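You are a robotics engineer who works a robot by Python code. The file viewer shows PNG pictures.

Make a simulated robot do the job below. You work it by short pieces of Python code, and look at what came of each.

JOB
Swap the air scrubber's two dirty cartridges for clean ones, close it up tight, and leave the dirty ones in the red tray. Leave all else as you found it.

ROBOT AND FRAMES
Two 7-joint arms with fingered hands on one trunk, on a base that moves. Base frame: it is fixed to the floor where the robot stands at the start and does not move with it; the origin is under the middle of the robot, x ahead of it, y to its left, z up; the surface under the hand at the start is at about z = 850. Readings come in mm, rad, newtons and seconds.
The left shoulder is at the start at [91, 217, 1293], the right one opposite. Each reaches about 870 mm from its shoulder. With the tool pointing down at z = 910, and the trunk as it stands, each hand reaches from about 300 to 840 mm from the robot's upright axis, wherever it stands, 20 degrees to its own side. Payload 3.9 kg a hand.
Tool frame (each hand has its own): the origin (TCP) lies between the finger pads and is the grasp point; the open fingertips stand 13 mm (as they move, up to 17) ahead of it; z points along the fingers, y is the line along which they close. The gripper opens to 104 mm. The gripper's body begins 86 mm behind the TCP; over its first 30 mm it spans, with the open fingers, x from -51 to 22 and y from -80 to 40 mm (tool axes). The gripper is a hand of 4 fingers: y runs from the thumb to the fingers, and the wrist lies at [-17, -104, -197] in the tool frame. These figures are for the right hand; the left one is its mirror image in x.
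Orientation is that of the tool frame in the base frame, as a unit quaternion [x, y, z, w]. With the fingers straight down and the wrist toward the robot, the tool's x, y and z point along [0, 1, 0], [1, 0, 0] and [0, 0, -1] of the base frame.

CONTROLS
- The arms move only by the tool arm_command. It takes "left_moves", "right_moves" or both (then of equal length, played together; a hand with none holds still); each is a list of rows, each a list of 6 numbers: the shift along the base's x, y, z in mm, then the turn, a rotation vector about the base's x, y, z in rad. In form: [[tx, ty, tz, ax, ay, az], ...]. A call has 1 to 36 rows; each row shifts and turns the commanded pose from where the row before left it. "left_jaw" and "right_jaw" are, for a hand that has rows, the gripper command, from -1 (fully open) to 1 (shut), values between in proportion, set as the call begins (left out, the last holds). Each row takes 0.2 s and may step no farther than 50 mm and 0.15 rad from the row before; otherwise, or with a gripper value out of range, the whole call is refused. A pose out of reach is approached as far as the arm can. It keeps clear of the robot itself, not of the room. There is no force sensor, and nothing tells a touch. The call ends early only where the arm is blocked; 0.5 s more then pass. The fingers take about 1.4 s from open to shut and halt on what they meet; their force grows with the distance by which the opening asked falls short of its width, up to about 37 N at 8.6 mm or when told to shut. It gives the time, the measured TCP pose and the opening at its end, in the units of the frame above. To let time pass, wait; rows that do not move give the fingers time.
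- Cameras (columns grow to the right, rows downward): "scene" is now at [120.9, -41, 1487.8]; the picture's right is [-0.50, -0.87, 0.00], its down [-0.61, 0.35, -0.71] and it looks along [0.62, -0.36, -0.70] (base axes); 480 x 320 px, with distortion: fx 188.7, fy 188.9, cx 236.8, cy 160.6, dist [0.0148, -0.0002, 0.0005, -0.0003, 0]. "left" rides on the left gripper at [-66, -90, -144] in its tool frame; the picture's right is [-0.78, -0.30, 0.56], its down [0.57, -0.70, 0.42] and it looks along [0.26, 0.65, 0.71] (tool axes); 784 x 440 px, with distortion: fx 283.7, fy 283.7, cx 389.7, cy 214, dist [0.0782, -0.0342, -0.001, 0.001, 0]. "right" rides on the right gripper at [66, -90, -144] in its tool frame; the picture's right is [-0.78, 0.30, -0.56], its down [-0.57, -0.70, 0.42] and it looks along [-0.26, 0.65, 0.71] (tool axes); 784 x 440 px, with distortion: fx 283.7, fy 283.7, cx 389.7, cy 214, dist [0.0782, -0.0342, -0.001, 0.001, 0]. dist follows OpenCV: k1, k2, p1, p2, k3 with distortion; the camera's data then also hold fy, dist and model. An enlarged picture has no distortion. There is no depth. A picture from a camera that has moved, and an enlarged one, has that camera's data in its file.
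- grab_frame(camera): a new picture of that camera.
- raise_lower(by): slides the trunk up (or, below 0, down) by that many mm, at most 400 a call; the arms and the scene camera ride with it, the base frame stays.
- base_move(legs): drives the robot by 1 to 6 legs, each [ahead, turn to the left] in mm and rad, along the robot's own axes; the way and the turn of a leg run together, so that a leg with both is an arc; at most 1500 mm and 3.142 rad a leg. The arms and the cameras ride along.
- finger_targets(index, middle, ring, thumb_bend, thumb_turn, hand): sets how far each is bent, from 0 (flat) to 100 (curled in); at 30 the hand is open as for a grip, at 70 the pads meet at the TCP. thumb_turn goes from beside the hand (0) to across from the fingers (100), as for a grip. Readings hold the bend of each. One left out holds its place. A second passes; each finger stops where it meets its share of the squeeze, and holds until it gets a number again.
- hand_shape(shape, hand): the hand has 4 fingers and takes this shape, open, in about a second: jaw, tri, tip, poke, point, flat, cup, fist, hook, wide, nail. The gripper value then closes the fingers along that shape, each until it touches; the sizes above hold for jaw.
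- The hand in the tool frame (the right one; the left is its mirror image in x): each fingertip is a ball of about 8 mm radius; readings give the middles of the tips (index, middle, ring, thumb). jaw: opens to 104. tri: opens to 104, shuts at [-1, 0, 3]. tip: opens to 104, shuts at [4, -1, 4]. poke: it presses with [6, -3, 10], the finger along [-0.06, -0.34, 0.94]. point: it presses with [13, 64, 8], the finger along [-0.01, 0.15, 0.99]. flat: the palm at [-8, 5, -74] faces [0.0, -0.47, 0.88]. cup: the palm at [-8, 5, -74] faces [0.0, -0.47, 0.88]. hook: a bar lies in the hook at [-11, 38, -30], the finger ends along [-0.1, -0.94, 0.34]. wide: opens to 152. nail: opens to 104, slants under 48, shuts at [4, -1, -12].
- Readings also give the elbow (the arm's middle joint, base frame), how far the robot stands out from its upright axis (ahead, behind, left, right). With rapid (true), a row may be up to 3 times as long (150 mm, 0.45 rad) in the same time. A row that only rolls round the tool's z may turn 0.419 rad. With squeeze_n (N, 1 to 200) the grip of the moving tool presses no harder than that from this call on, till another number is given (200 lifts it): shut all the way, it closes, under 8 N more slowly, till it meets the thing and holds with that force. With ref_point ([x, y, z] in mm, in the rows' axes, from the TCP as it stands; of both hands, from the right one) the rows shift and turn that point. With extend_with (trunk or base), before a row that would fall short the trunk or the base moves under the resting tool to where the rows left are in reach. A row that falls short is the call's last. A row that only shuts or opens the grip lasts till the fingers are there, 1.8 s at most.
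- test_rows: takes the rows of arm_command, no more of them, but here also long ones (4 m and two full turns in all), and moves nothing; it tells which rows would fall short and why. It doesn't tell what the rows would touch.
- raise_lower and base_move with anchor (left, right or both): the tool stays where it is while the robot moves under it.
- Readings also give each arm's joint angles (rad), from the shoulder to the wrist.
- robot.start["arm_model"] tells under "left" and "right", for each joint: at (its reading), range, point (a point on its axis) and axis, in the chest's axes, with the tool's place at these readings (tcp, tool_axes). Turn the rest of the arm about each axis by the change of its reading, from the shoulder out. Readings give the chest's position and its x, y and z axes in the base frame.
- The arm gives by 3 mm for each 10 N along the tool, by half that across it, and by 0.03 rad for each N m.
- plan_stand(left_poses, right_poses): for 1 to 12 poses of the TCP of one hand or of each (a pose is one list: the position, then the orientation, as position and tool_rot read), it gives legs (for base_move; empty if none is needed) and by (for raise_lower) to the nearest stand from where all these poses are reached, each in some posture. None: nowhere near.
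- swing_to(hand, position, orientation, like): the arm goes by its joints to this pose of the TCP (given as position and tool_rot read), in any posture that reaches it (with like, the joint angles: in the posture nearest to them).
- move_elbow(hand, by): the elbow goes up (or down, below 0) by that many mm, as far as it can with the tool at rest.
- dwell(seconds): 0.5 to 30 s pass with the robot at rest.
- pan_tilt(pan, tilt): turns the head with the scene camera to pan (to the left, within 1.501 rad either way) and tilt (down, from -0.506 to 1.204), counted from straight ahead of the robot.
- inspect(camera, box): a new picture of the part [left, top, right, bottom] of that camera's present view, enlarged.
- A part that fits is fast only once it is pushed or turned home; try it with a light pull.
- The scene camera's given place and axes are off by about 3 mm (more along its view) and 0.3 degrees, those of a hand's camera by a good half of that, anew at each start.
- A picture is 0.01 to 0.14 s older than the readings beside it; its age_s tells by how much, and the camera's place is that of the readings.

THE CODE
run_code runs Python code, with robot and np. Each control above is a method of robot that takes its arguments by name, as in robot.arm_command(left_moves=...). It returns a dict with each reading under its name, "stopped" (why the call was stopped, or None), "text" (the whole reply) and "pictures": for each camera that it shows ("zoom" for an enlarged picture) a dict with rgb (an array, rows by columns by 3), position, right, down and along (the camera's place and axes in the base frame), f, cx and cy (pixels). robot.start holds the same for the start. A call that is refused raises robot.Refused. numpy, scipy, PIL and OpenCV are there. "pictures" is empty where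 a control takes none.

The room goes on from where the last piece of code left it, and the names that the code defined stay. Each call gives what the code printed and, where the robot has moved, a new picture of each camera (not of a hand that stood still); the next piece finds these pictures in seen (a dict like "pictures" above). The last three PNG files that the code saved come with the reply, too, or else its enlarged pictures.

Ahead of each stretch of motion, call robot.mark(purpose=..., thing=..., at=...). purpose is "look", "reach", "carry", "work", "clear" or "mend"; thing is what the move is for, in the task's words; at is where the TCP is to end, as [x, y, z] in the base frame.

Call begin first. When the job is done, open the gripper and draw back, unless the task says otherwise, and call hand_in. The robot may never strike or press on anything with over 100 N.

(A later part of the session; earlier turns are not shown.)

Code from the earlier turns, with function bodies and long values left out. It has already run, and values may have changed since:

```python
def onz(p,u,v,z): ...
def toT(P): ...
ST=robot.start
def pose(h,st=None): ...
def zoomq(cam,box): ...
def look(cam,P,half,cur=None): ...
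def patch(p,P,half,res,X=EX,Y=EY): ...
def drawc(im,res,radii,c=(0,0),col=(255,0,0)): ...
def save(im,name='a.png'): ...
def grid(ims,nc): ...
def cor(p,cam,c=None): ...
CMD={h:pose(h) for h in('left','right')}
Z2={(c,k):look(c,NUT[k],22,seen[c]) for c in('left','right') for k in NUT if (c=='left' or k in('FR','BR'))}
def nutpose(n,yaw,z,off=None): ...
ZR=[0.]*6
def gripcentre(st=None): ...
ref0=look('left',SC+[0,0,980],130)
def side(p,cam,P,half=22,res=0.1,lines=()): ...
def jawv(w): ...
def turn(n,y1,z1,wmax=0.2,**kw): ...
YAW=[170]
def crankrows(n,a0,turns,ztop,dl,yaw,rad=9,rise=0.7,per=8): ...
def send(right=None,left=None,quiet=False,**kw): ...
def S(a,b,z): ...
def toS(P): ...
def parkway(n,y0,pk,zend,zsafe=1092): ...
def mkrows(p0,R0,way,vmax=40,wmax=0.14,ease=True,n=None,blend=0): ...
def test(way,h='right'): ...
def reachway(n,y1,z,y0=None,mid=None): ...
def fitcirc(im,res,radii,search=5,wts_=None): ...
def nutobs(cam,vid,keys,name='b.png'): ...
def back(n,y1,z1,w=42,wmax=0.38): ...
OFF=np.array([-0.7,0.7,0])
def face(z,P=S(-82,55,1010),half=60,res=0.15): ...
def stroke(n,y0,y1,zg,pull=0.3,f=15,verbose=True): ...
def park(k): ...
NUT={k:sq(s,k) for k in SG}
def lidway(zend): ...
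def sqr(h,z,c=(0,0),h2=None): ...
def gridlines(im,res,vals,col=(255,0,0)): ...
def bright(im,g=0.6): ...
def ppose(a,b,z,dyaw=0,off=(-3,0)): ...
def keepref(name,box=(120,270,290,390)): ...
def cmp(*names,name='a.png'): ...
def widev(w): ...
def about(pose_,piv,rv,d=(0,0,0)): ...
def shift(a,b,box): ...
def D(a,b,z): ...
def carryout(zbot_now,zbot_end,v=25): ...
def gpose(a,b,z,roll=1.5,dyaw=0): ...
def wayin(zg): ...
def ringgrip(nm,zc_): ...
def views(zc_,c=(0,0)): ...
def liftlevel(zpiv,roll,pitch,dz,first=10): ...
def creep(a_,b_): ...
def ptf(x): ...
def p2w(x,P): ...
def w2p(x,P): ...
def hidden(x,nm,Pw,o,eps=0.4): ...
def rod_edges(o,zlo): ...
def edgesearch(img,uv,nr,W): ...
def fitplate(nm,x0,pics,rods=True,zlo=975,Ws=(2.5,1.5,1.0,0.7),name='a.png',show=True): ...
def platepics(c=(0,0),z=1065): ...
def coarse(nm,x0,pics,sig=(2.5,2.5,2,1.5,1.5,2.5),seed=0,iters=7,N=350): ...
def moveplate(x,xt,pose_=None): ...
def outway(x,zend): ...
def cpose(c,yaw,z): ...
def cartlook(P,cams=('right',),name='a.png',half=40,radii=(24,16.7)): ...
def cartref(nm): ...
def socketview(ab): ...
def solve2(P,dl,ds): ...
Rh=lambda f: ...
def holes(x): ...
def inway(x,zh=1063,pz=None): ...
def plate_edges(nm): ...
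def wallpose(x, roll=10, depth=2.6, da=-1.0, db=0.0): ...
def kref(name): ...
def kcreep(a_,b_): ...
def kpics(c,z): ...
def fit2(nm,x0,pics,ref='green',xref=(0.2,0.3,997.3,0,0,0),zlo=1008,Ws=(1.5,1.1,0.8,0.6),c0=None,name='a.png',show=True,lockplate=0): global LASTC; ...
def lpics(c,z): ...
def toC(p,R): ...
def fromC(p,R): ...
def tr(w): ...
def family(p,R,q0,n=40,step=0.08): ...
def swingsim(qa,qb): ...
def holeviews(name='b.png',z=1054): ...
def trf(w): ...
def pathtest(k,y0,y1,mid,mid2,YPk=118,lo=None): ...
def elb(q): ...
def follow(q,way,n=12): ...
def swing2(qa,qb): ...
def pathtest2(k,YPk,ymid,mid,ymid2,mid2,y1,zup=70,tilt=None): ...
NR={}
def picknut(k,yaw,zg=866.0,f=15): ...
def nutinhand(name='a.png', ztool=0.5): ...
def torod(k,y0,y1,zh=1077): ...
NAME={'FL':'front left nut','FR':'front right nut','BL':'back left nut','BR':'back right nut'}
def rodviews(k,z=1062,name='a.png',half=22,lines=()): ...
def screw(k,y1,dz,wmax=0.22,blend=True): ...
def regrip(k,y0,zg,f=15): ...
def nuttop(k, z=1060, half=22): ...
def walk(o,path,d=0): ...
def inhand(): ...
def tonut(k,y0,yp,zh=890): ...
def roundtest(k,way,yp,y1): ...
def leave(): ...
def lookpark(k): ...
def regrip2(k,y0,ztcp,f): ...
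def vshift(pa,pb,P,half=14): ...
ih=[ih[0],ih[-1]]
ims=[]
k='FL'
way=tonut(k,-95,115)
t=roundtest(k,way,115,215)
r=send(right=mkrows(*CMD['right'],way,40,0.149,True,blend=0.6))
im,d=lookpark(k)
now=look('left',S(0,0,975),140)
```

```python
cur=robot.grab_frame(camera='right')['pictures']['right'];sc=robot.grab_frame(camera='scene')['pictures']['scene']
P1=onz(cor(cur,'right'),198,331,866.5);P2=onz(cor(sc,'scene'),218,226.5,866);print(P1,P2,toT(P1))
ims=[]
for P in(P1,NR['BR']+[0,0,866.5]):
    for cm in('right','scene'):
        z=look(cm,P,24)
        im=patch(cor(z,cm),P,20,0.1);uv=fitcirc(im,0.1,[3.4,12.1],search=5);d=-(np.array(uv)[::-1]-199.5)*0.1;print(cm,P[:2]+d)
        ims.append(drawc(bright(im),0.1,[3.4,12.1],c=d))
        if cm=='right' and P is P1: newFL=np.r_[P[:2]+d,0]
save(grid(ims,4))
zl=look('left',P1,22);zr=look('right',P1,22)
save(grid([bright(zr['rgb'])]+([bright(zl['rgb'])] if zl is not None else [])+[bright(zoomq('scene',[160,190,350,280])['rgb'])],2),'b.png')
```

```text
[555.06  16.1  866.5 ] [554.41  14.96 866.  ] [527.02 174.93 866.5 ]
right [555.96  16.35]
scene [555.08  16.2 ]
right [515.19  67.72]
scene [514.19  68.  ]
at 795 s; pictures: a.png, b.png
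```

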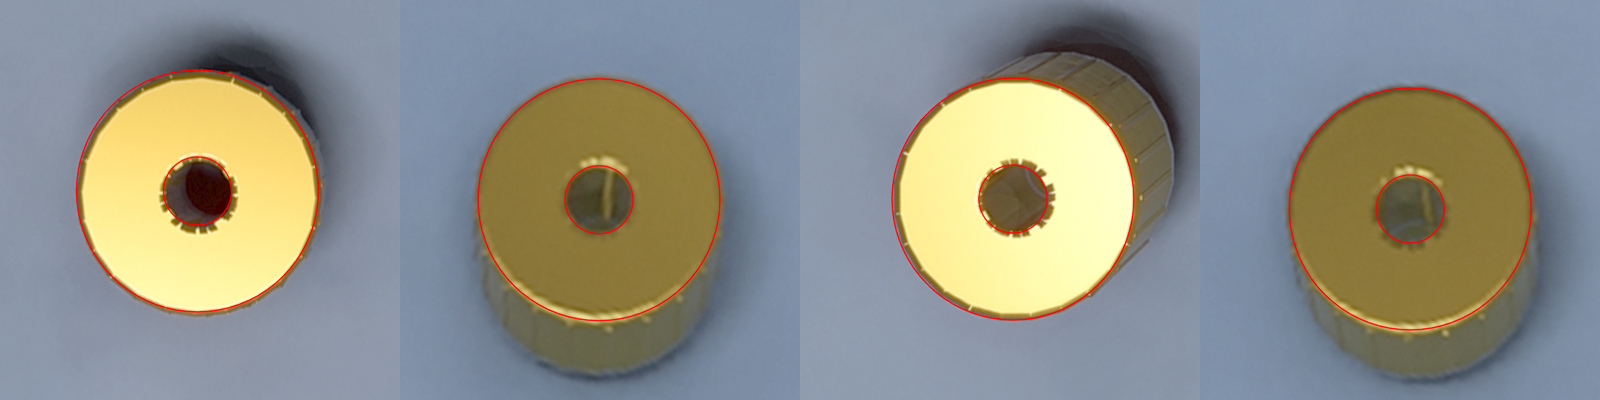

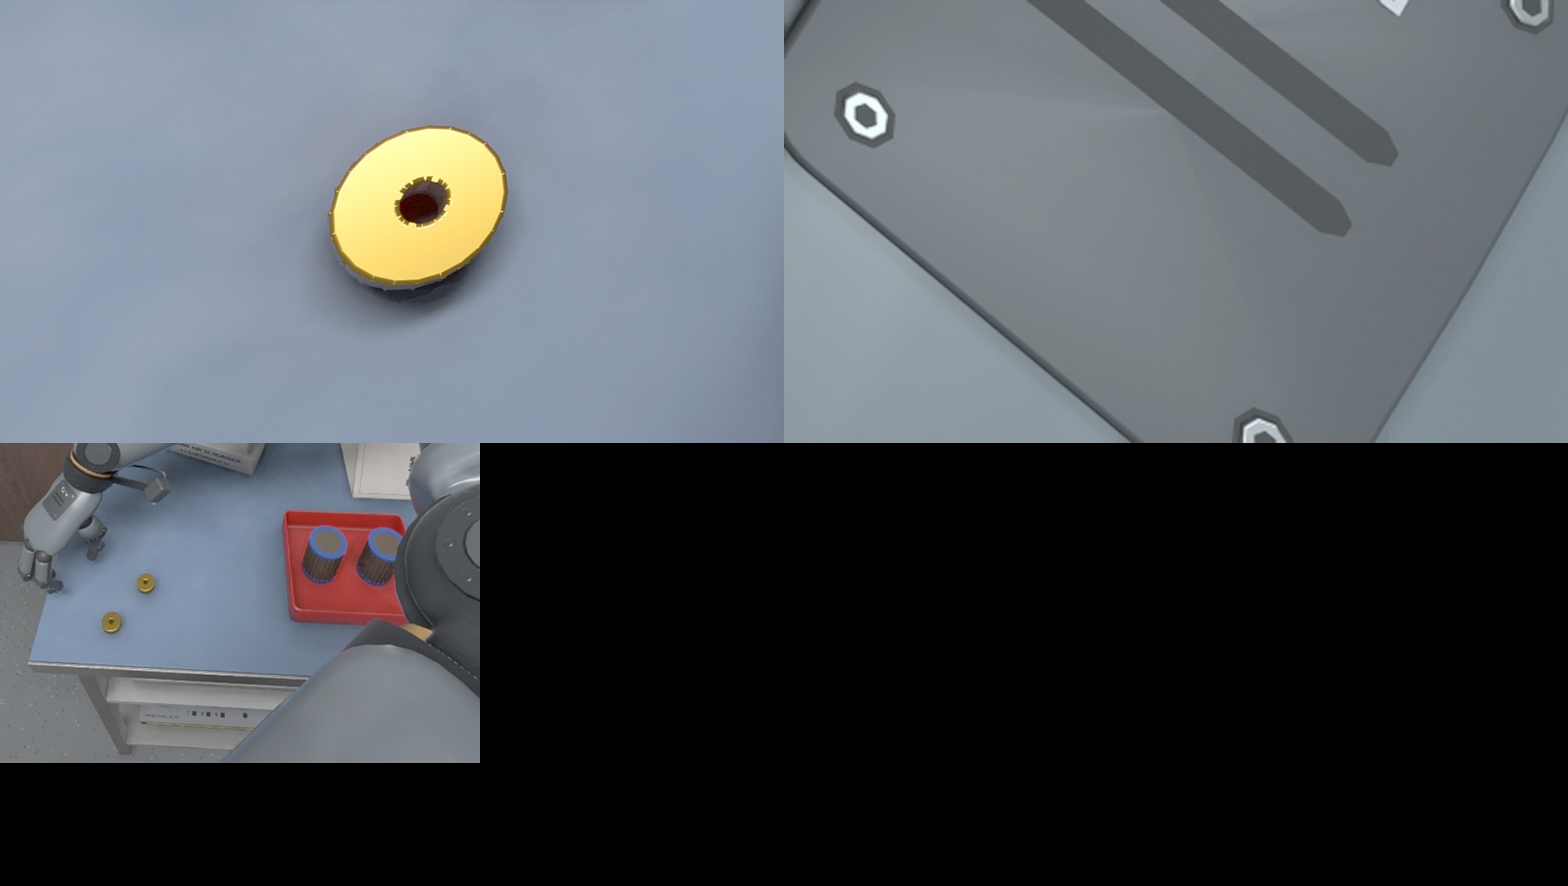

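```python
NR[k]=np.array([555.6,16.3,0]);g=nutpose(NR[k],115,888)
way=[(CMD['right'][0]+0.5*(g[0]-CMD['right'][0])+[0,0,6],g[1]),g];t=roundtest(k,way,115,215);print(t);assert t=='OK'
robot.mark(purpose='mend',thing=NAME[k],at=[float(v) for v in nutpose(NR[k],115,866)[0]])
r=send(right=mkrows(*CMD['right'],way,28,0.149,True,blend=0.6));print(r['right_joint angles'])
im,d=lookpark(k);save(im,'b.png')
```

```text
OK
t=796.4 right p=[555.9  16.7 889.5] yaw=115.1 err=[0.64 1.33 1.5 ] rot=[-0.02  0.11  0.07] w=43.1 elbow=[498.1, -343.5, 1278.6]
[0.949, 1.478, -1.442, 2.227, 1.857, -0.623, -0.972]
FL [-0.6   0.48]
at 796 s; pictures: scene, right, b.png
```

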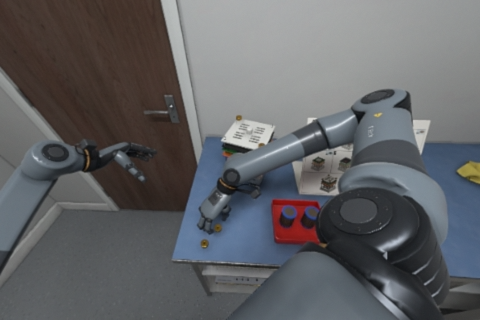

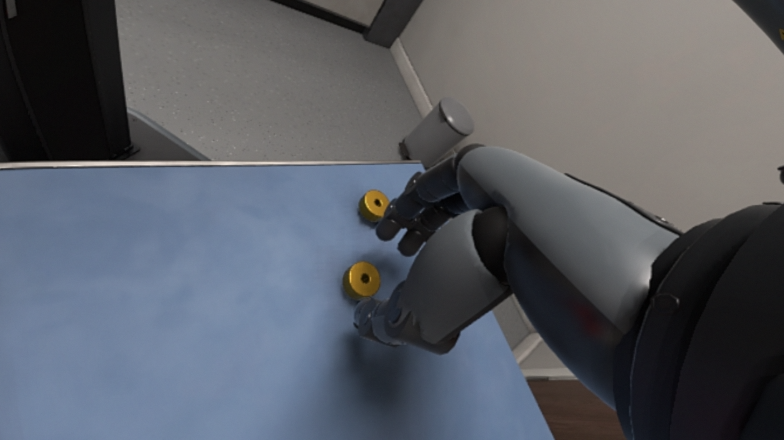

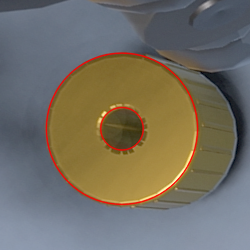

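```python
NR[k]=NR[k]+[d[0],d[1],0]
robot.mark(purpose='reach',thing=NAME[k],at=[float(v) for v in nutpose(NR[k],115,866)[0]])
picknut(k,115)
gc=gripcentre();assert 16<gc[1]<20
way=torod(k,115,215,zh=1076.5);t=tr(way+[nutpose(NUT[k],y,1062) for y in(215,130,45,-45,-135)]);print(t);assert t=='OK'
robot.mark(purpose='carry',thing=NAME[k],at=[float(v) for v in nutpose(NUT[k],215,1065)[0]])
r=send(right=mkrows(*CMD['right'],way,40,0.149,True,blend=0.6)+[ZR]);YAW[0]=215;print(gripcentre(),r['right_joint angles'])
rodviews(k)
```

```text
t=797.6 right p=[553.1  17.3 865.9] yaw=115.1 err=[-1.56  1.45 -0.1 ] rot=[-0.05  0.22  0.07] w=38.6 elbow=[501.3, -339.8, 1264.9]
t=799.3 right p=[553.5  17.  866. ] yaw=115.1 err=[-1.16  1.15  0.  ] rot=[-0.02  0.11  0.07] w=19.0 elbow=[501.3, -339.8, 1264.9]
[[8.1, 14.8, 3.2], [-11.1, 14.1, 4.1], [-29.9, -7.4, -56.2], [-0.6, -19.7, 2.3]] (array([-0.93, -1.27]), np.float64(18.43227837187674), array([3.2, 4.1, 2.3]))
OK
t=803.7 right p=[ 802.   -70.1 1075.8] yaw=-145.2 err=[-1.2  -0.18 -0.7 ] rot=[ 0.   -0.   -0.18] w=16.7 elbow=[575.9, -161.1, 1342.7]
(array([-0.65, -0.97]), np.float64(17.071617630844774), array([2.9, 3.3, 1.3])) [1.653, 0.916, -1.801, 1.026, 2.1, -1.979, -2.99]
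at 804 s; pictures: scene, right, a.png
```

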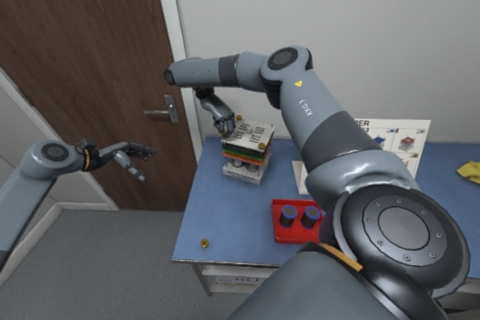

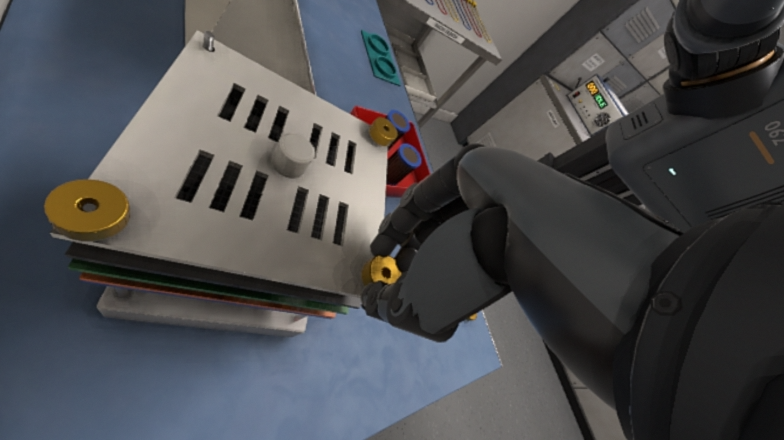

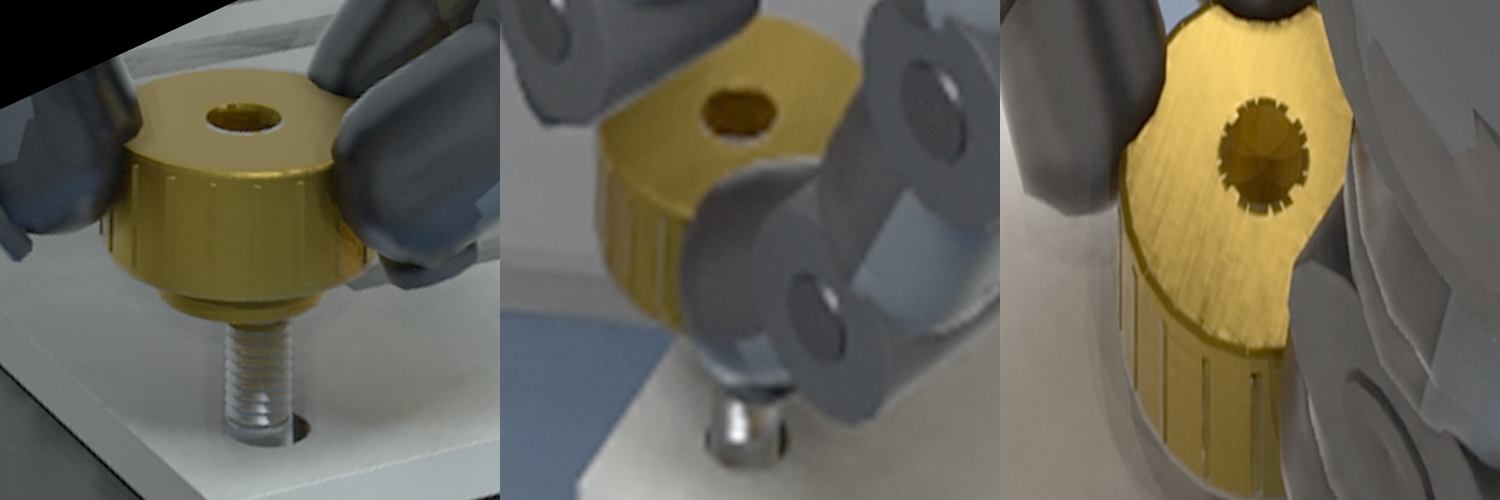

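```python
d=solve2(NUT[k],-1.45,-0.5);print(d)
r=send(right=[list(-d+[0,0,-0.3])+[0,0,0],[0,0,-1,0,0,0],[0,0,-2.7,0,0,0],[0,0,-3,0,0,0],[0,0,-2.8,0,0,0],ZR,ZR]);print(gripcentre())
rodviews(k,z=1060)
```

```text
[1.49 0.26 0.  ]
t=805.2 right p=[ 800.2  -70.3 1067.9] yaw=-145.2 err=[-1.51 -0.13  1.2 ] rot=[ 0.   -0.   -0.18] w=17.2 elbow=[573.8, -159.9, 1341.3]
(array([-0.65, -0.97]), np.float64(17.071617630844774), array([2.9, 3.3, 1.3]))
at 805 s; pictures: scene, right, a.png
```

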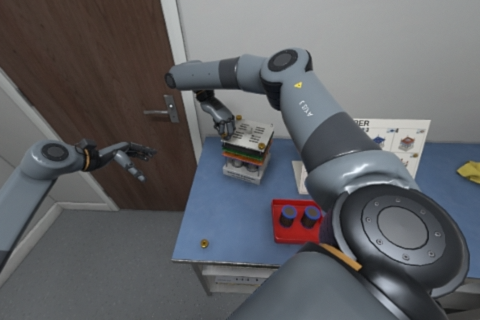

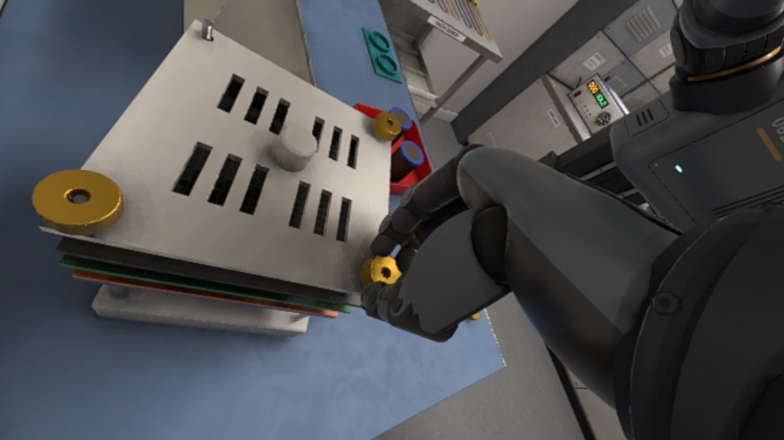

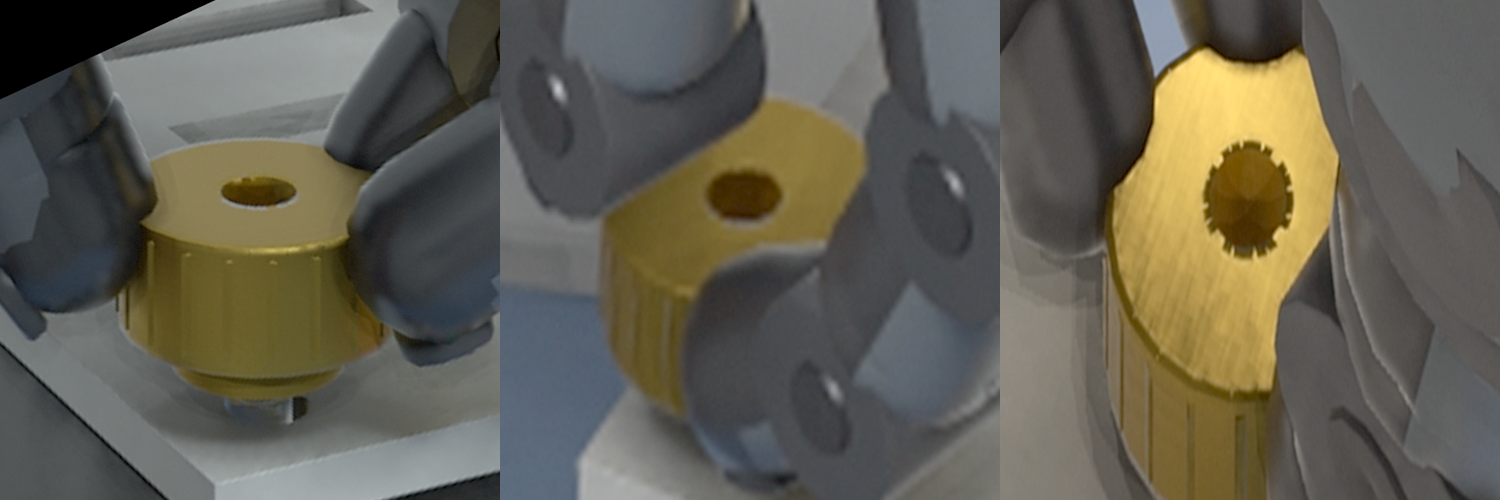

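```python
import inspect as _i
im0=nuttop('FL');h0=inhand()
robot.mark(purpose='work',thing=NAME['FL'],at=[float(v) for v in nutpose(NUT['FL'],-135,1065.1)[0]])
screw('FL',-135,-0.97-0.6)
im1=nuttop('FL');h1=inhand()
print(gripcentre())
save(grid([im0,im1],2),'a.png');save(grid([h0,h1],2),'b.png')
```

```text
t=811.7 right p=[ 801.5  -70.5 1066.6] yaw=-135.4 err=[-1.71 -0.76  1.47] rot=[-0.13 -0.32 -0.43] w=16.5 elbow=[562.0, -112.1, 1389.5]
(array([-0.22, -0.78]), np.float64(17.11982444829559), array([2.9, 3.1, 3.3]))
at 812 s; pictures: scene, right, a.png, b.png
```

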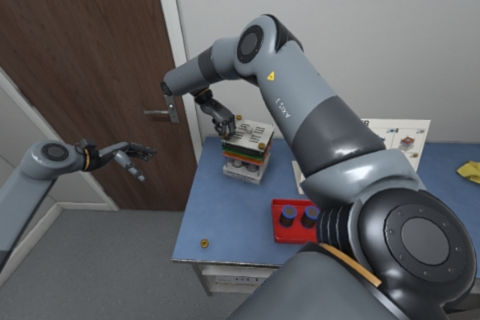

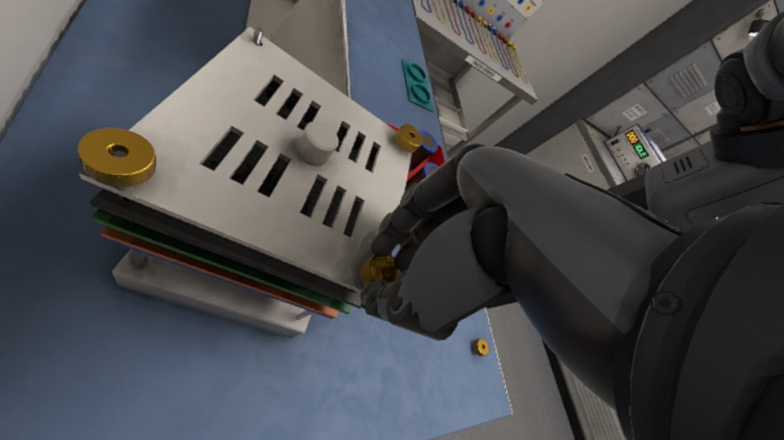

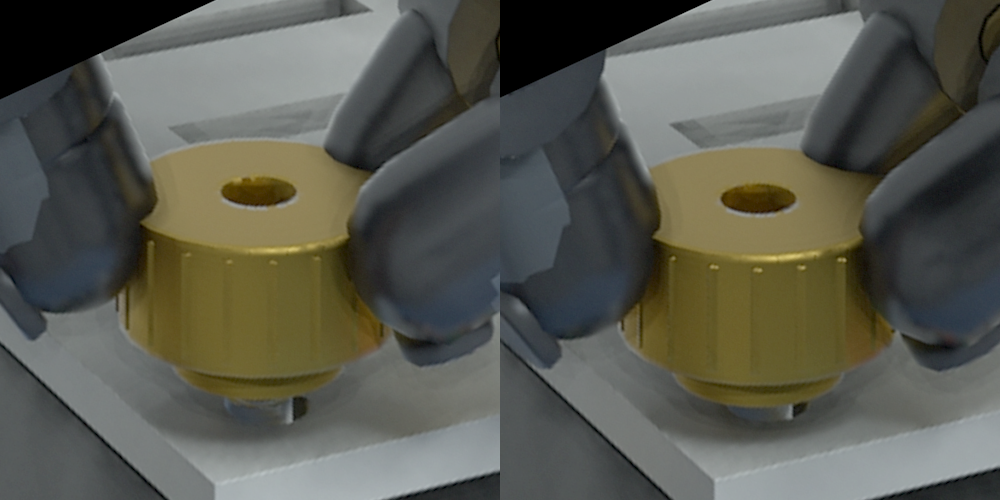

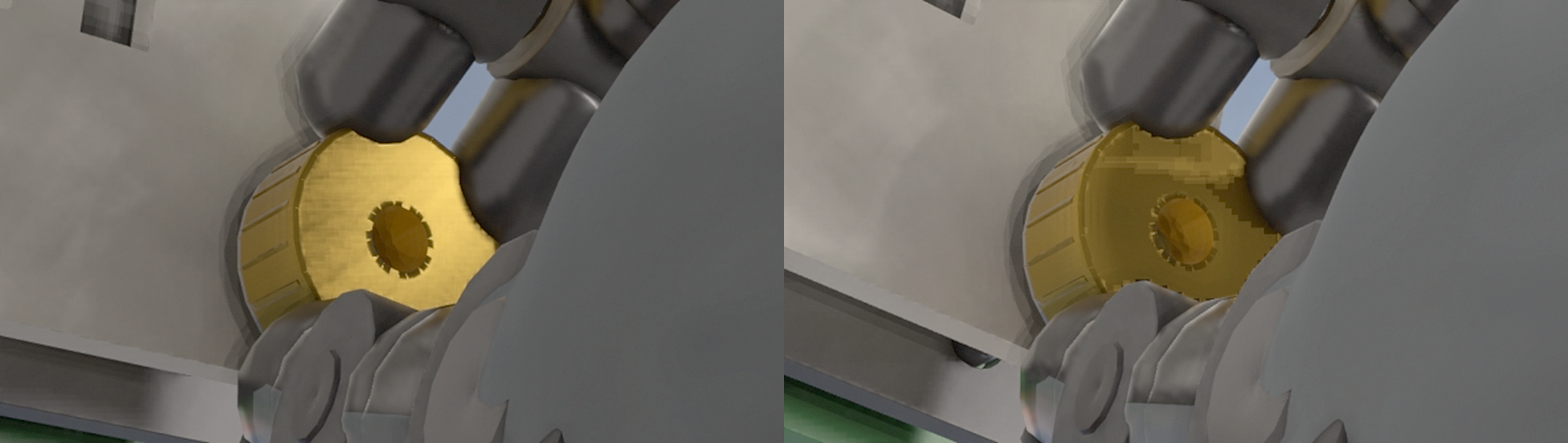

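```python
g=regrip('FL',212,1065.6);print(g,pose('right')[0])
h0=inhand()
screw('FL',-135,-0.97-0.3,wmax=.24,blend=False)
im2=nuttop('FL');h1=inhand()
save(grid([im1,im2],2),'a.png');save(grid([h0,h1],2),'b.png')
```

```text
(array([-0.51, -0.25]), np.float64(18.316441401774654), array([3.7, 4.2, 3.1])) [ 802.5  -69.9 1065.3]
t=824.3 right p=[ 802.7  -69.8 1065.1] yaw=-135.0 err=[-0.34 -0.15  0.82] rot=[-0.27  0.24 -0.03] w=16.8 elbow=[563.1, -108.8, 1388.1]
at 824 s; pictures: scene, a.png, b.png
```

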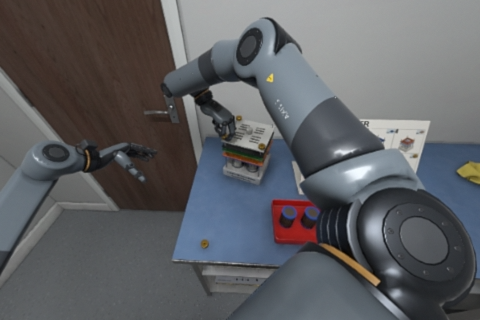

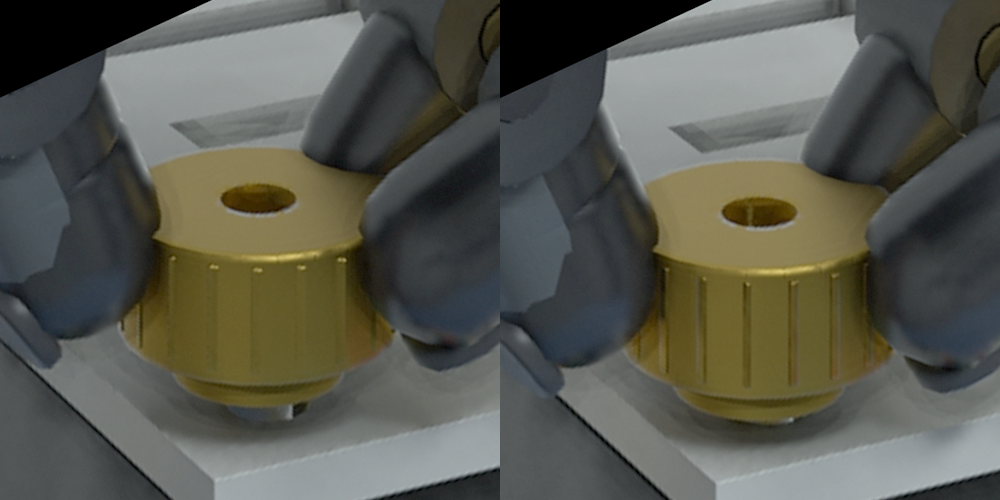

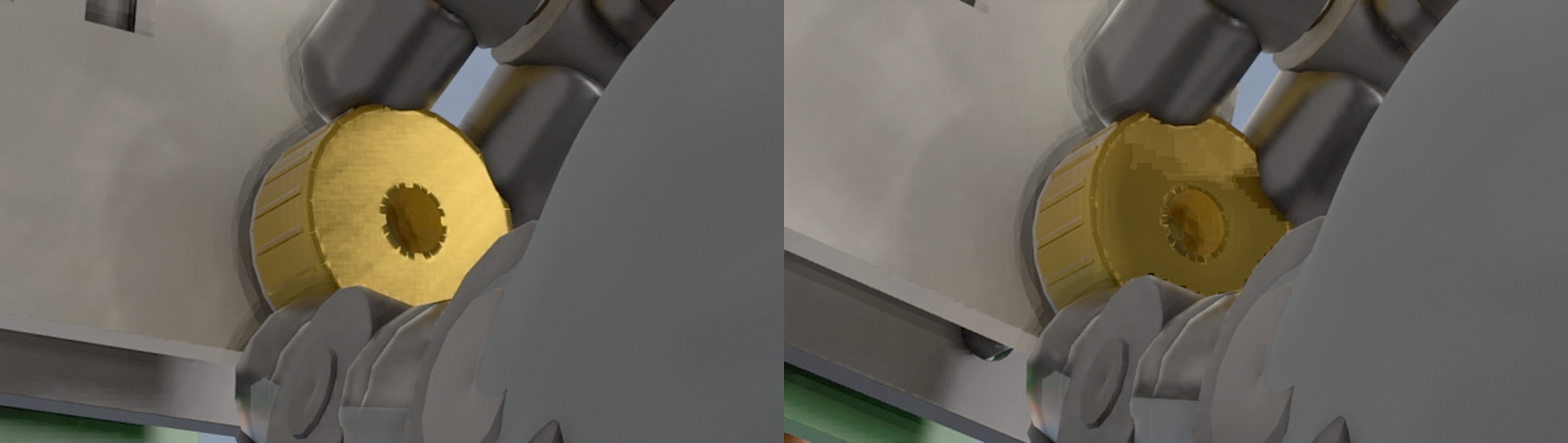

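```python
g=regrip('FL',212,1064.5);print(g,pose('right')[0])
screw('FL',-135,-0.97-0.3,wmax=.24,blend=False)
im3=nuttop('FL')
g=regrip('FL',212,1063.2);print(g,pose('right')[0])
h0=inhand()
screw('FL',-135,-0.97-0.3,wmax=.24,blend=False)
im4=nuttop('FL');h1=inhand()
save(grid([im3,im4],2),'a.png');save(grid([h0,h1],2),'b.png')
```

```text
(array([-1.38, -0.1 ]), np.float64(18.255933082486052), array([3. , 3.7, 3.2])) [ 801.4  -71.7 1064. ]
t=837.2 right p=[ 801.4  -71.6 1064.5] yaw=-135.3 err=[-1.31 -1.37  1.35] rot=[-0.11  0.04 -0.28] w=14.8 elbow=[560.3, -112.6, 1386.0]
(array([-1.49,  0.82]), np.float64(17.706715537032288), array([4.5, 3.6, 2.4])) [ 802.7  -70.7 1064. ]
t=849.8 right p=[ 804.5  -70.1 1064.1] yaw=-135.2 err=[1.69 0.08 1.92] rot=[-0.3  -0.12 -0.18] w=15.4 elbow=[564.7, -111.0, 1387.4]
at 850 s; pictures: scene, a.png, b.png
```

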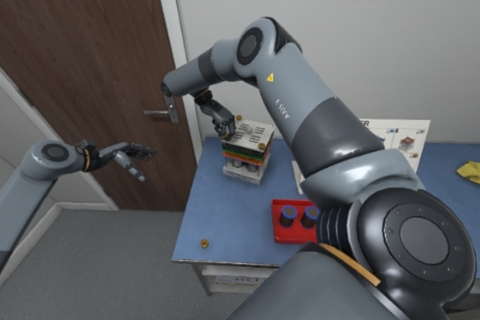

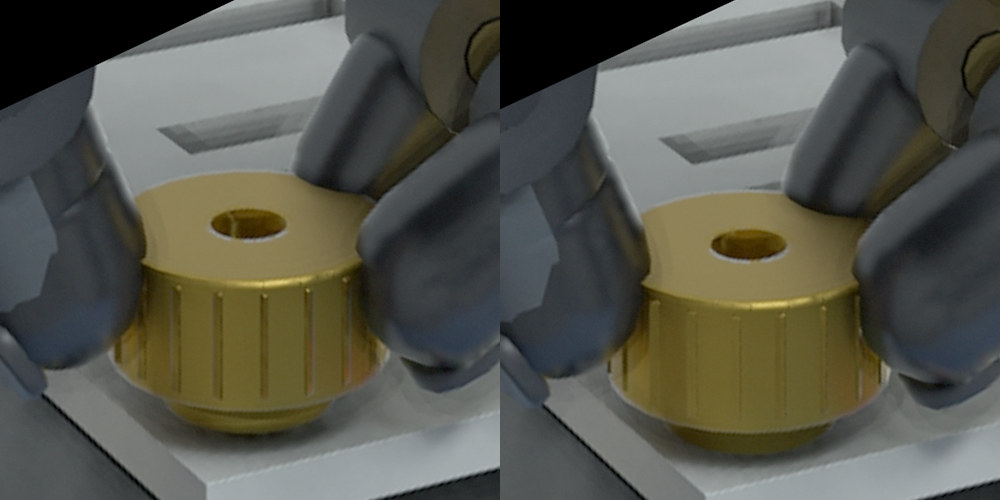

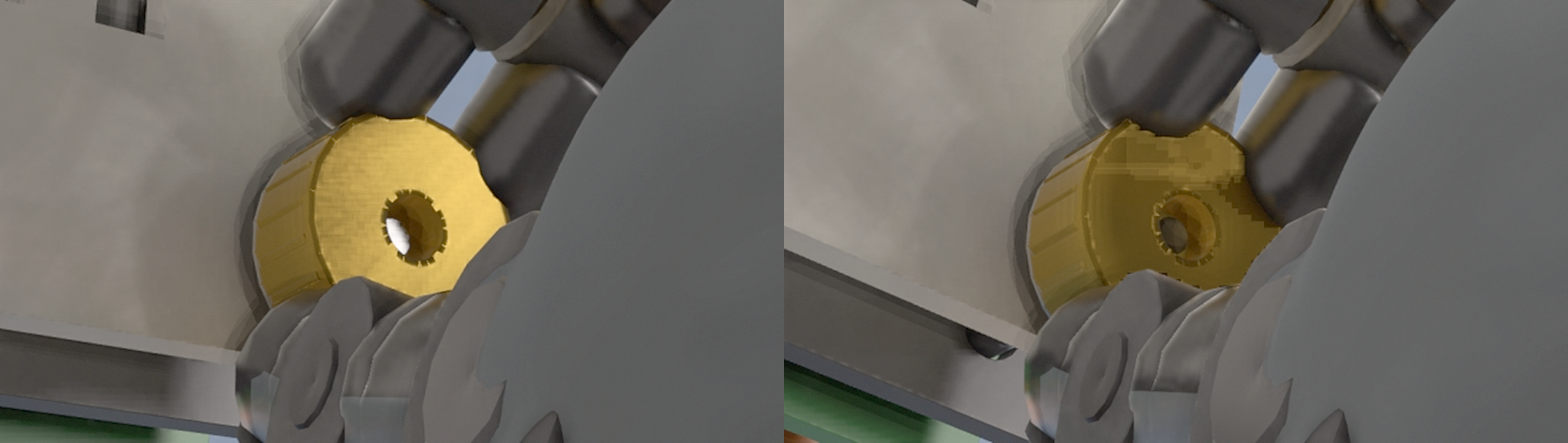

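```python
g=regrip2('FL',212,1061.8,20)
h0=inhand();im5=nuttop('FL',1055)
screw('FL',-60,-0.75,wmax=.2,blend=False)
im6=nuttop('FL',1055);h1=inhand()
save(grid([im5,im6],2),'a.png');save(grid([h0,h1],2),'b.png')
```

```text
grip (array([-1.77,  0.59]), np.float64(17.19143285793848), array([3.8, 4.5, 2. ])) [ 802.6  -70.9 1063. ] z err before trim 0.9
t=863.1 right p=[ 809.9  -66.1 1064.9] yaw=-59.7 err=[7.42 2.69 3.85] rot=[ 0.29 -0.63  0.27] w=11.2 elbow=[537.0, -250.3, 1388.0]
at 863 s; pictures: scene, right, a.png, b.png
```

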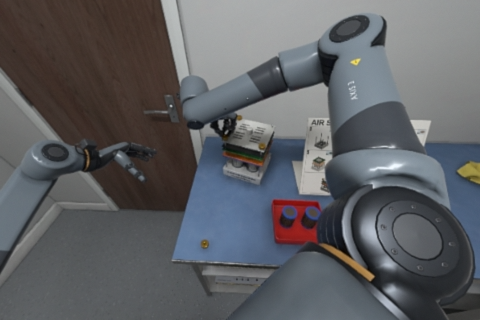

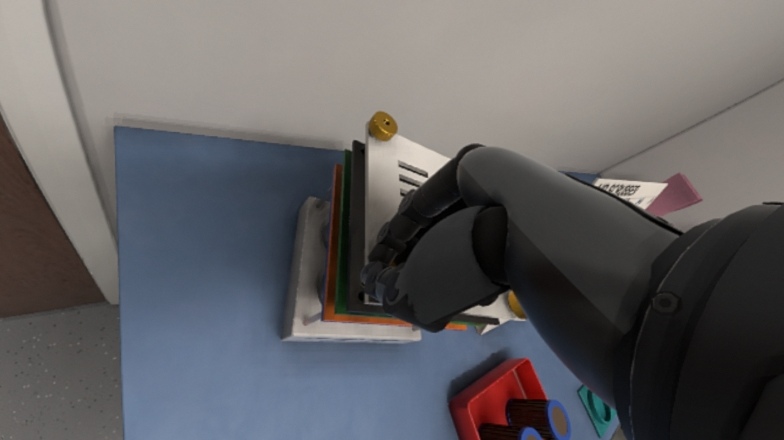

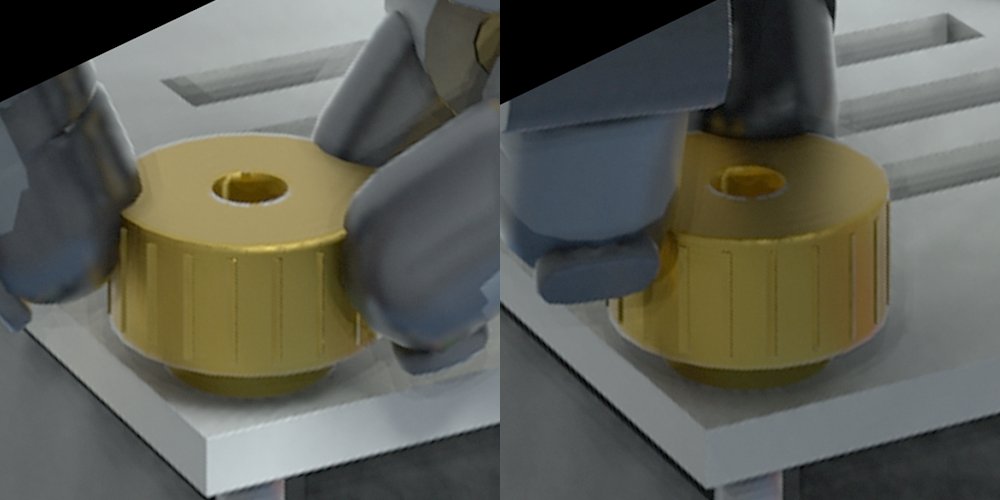

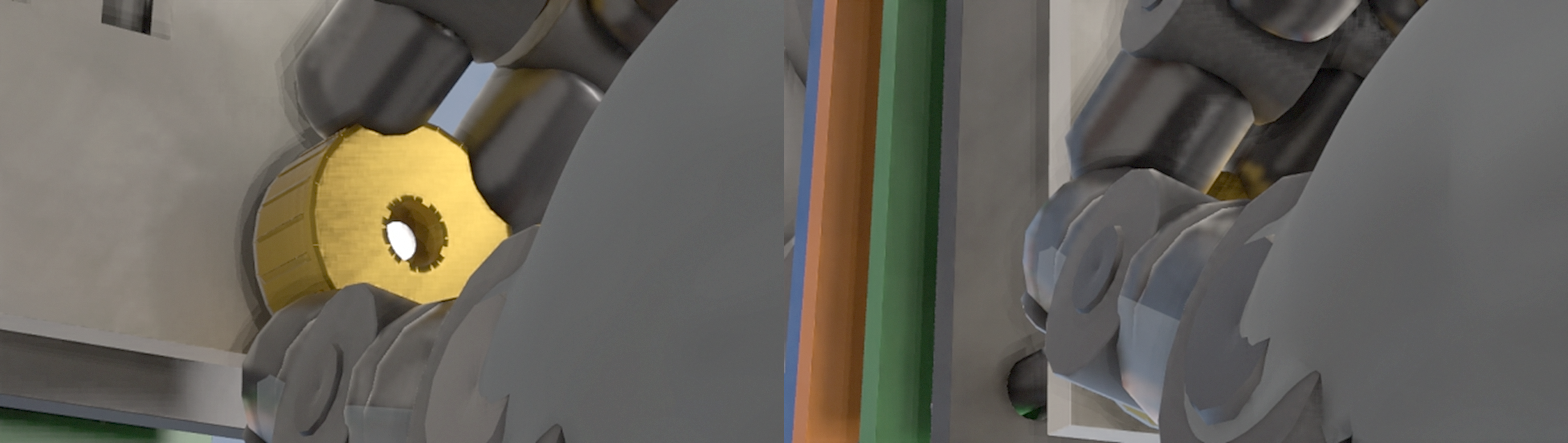

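```python
print(gripcentre(),pose('right'),CMD['right'])
r=robot.grab_frame(camera='left');print(r.get('right_fingertips'))
ims=[]
for cm in ('left','scene'):
    P=np.r_[NUT['FL'][:2],1055];zz=look(cm,P,50);ims.append(bright(side(zz,cm,P,half=50,res=50/350.)))
save(grid(ims,2),'a.png')
print(OFF)
from PIL import Image
Image.fromarray(r['pictures']['left']['rgb']).save('b.png')
```

```text
(array([-9.19, -0.67]), np.float64(17.313084728033367), array([ 1.4,  5.1, -0.3])) (array([ 809.9,  -66.1, 1064.9]), array([[ 0.86,  0.5 ,  0.01],
       [ 0.5 , -0.86,  0.01],
       [ 0.01,  0.  , -1.  ]])) (array([ 802.48,  -68.79, 1061.05]), array([[ 0.87,  0.5 ,  0.  ],
       [ 0.5 , -0.87,  0.  ],
       [-0.  , -0.  , -1.  ]]))
None
[-0.7  0.7  0. ]
at 863 s; pictures: a.png, b.png
```

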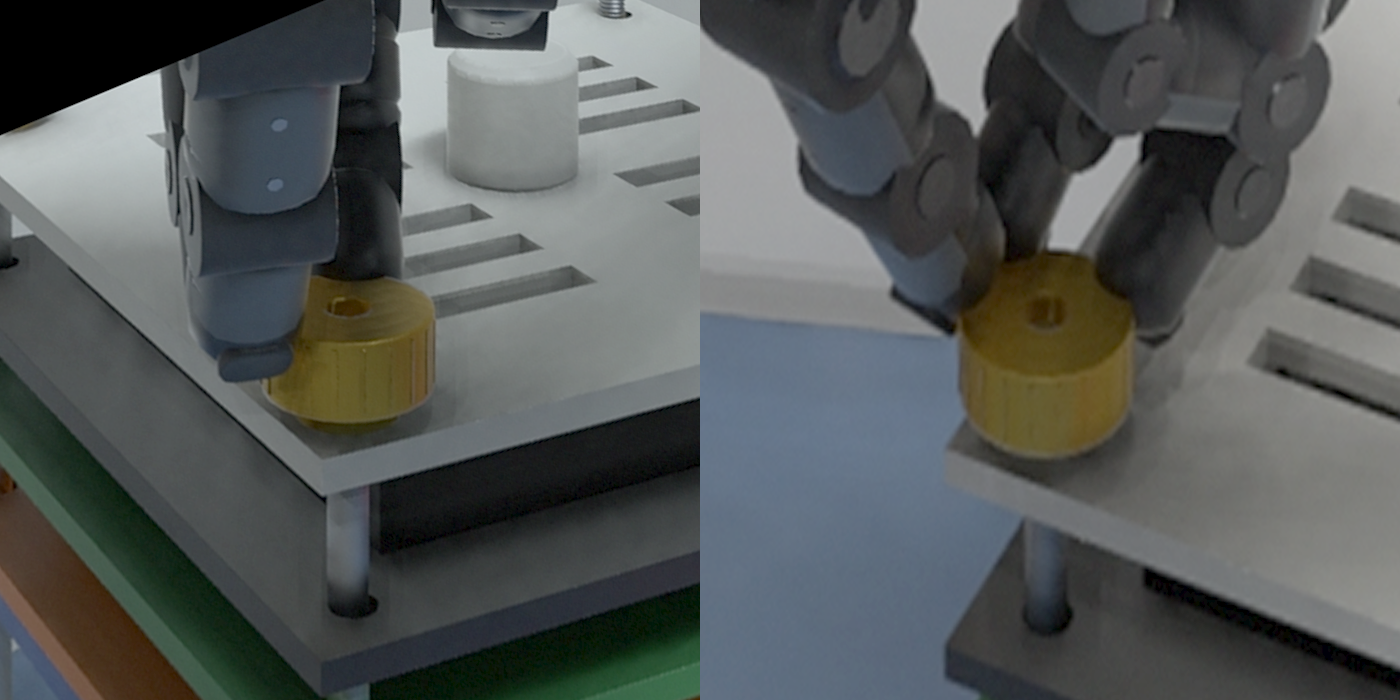

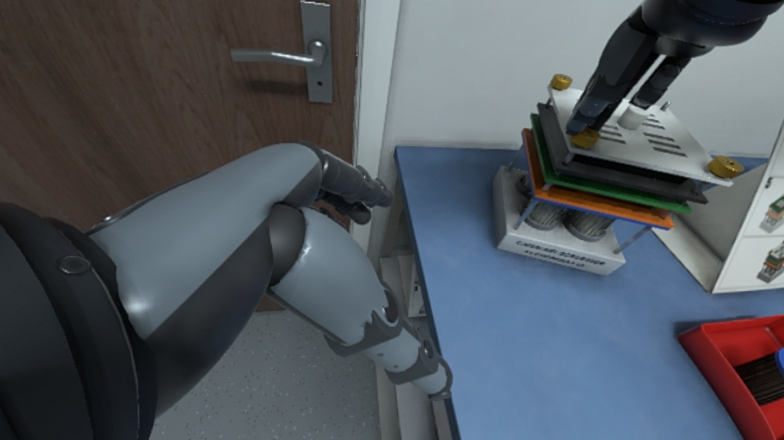

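```python
print(Z2.keys(), [ (kk,type(v)) for kk,v in list(Z2.items())[:2]])
z0=Z2[('left','FL')]
print(z0['position'],z0['f'],z0['rgb'].shape)
P=np.r_[NUT['FL'][:2],1045]
zz=look('left',P,40)
print(zz['position'])
a=bright(side(z0,'left',P,half=40,res=40/400.));b=bright(side(zz,'left',P,half=40,res=40/400.))
save(grid([a,b],2),'a.png')
```

```text
dict_keys([('left', 'FL'), ('left', 'FR'), ('left', 'BL'), ('left', 'BR'), ('right', 'FR'), ('right', 'BR')]) [(('left', 'FL'), <class 'dict'>), (('left', 'FR'), <class 'dict'>)]
[ 646.2  255.3 1210.6] 2780.9 (443, 784, 3)
[ 649.9  256.6 1209.2]
at 863 s; pictures: a.png
```

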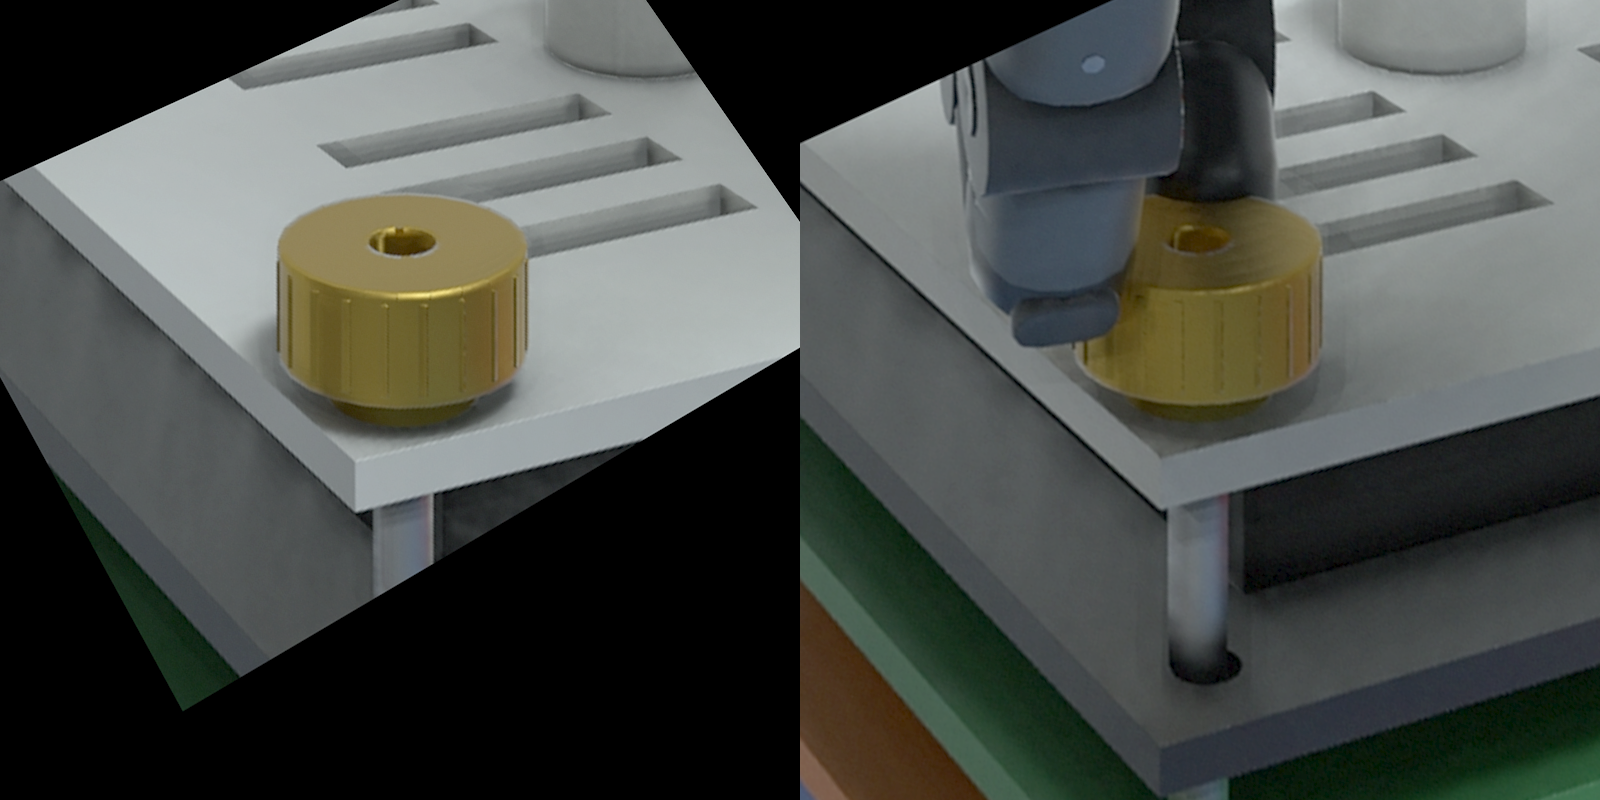

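```python
robot.mark(purpose='mend',thing=NAME['FL'],at=[float(v) for v in nutpose(NUT['FL'],100,1061.8)[0]])
send(right=[[0,0,0.5,0,0,0],[0,0,1.0,0,0,0],[0,0,1.0,0,0,0]],right_jaw=jawv(46))
print(pose('right')[0],CMD['right'][0],ST['right_fingertips'])
```

```text
t=865.0 right p=[ 801.8  -68.5 1063.3] yaw=-60.0 err=[-0.68  0.29 -0.25] rot=[0.08 0.14 0.02] w=47.2 elbow=[538.0, -247.9, 1389.9]
[ 801.8  -68.5 1063.3] [ 802.48  -68.79 1063.55] [[9.6, 31.3, 4.0], [-11.0, 31.4, 3.9], [-30.0, -7.4, -54.6], [-0.2, -31.3, 2.8]]
at 865 s; pictures: scene, right
```

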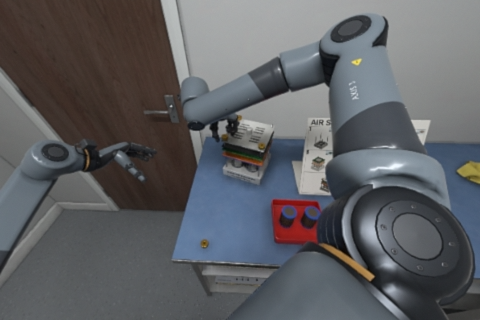

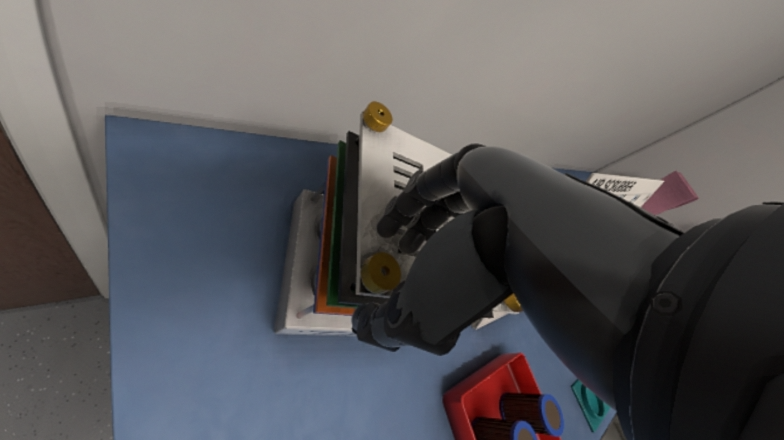

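```python
NUT['FL'][:2]=[801.8,-70.1]
OFF=np.array([-0.1,0.6,0.])
robot.mark(purpose='work',thing=NAME['FL'],at=[float(v) for v in nutpose(NUT['FL'],-60,1061.4)[0]])
g=regrip2('FL',75,1061.6,16)
h0=inhand();im5=nuttop('FL',1050,30)
save(grid([im5],1),'a.png');save(grid([h0],1),'b.png')
```

```text
grip (array([-0.13,  0.11]), np.float64(18.117481350877338), array([3.6, 4.4, 3.3])) [ 802.1  -71.  1061.1] z err before trim 2.0
at 870 s; pictures: scene, right, a.png, b.png
```

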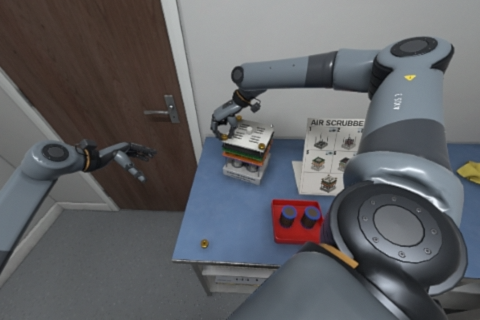

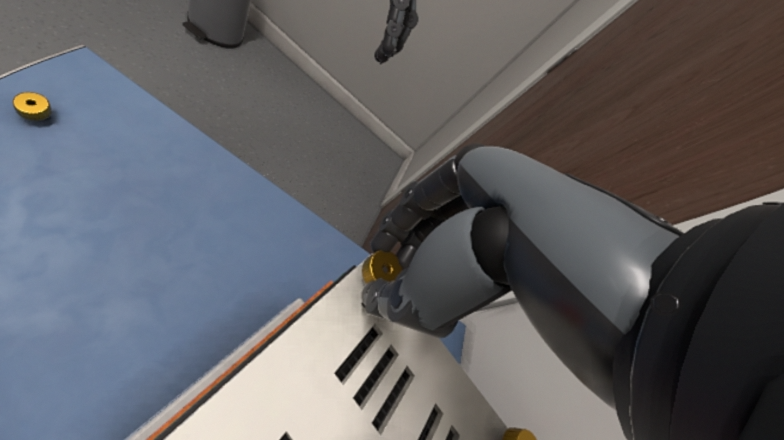

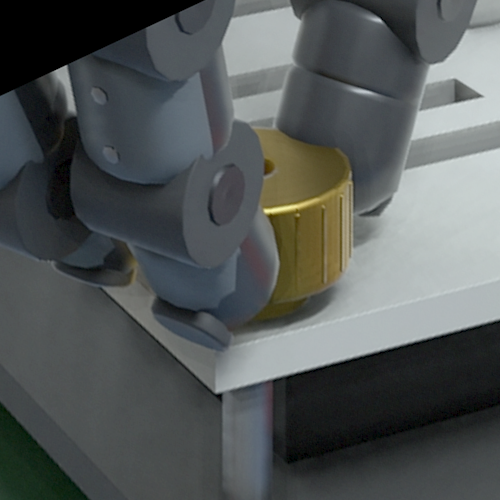

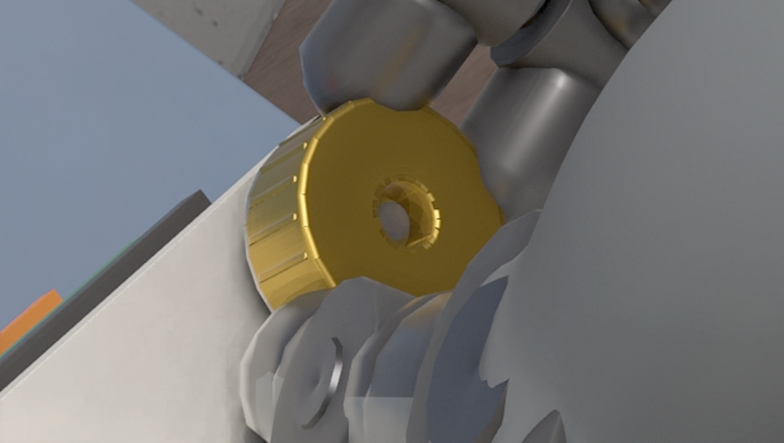

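```python
screw('FL',-50,-0.35,wmax=.18,blend=False)
print(gripcentre())
h1=inhand()
P=np.r_[NUT['FL'][:2],1045];zz=look('left',P,40)
b2=bright(side(zz,'left',P,half=40,res=40/400.))
save(grid([b,b2],2),'a.png');save(grid([h0,h1],2),'b.png')
```

```text
t=873.3 right p=[ 797.8  -73.7 1060. ] yaw=-50.2 err=[-3.69 -4.12 -1.65] rot=[-0.14 -0.29 -0.23] w=9.1 elbow=[529.8, -276.4, 1373.3]
(array([2.56, 2.43]), np.float64(13.957354481803858), array([4.2, 0. , 1.5]))
at 873 s; pictures: scene, right, a.png, b.png
```

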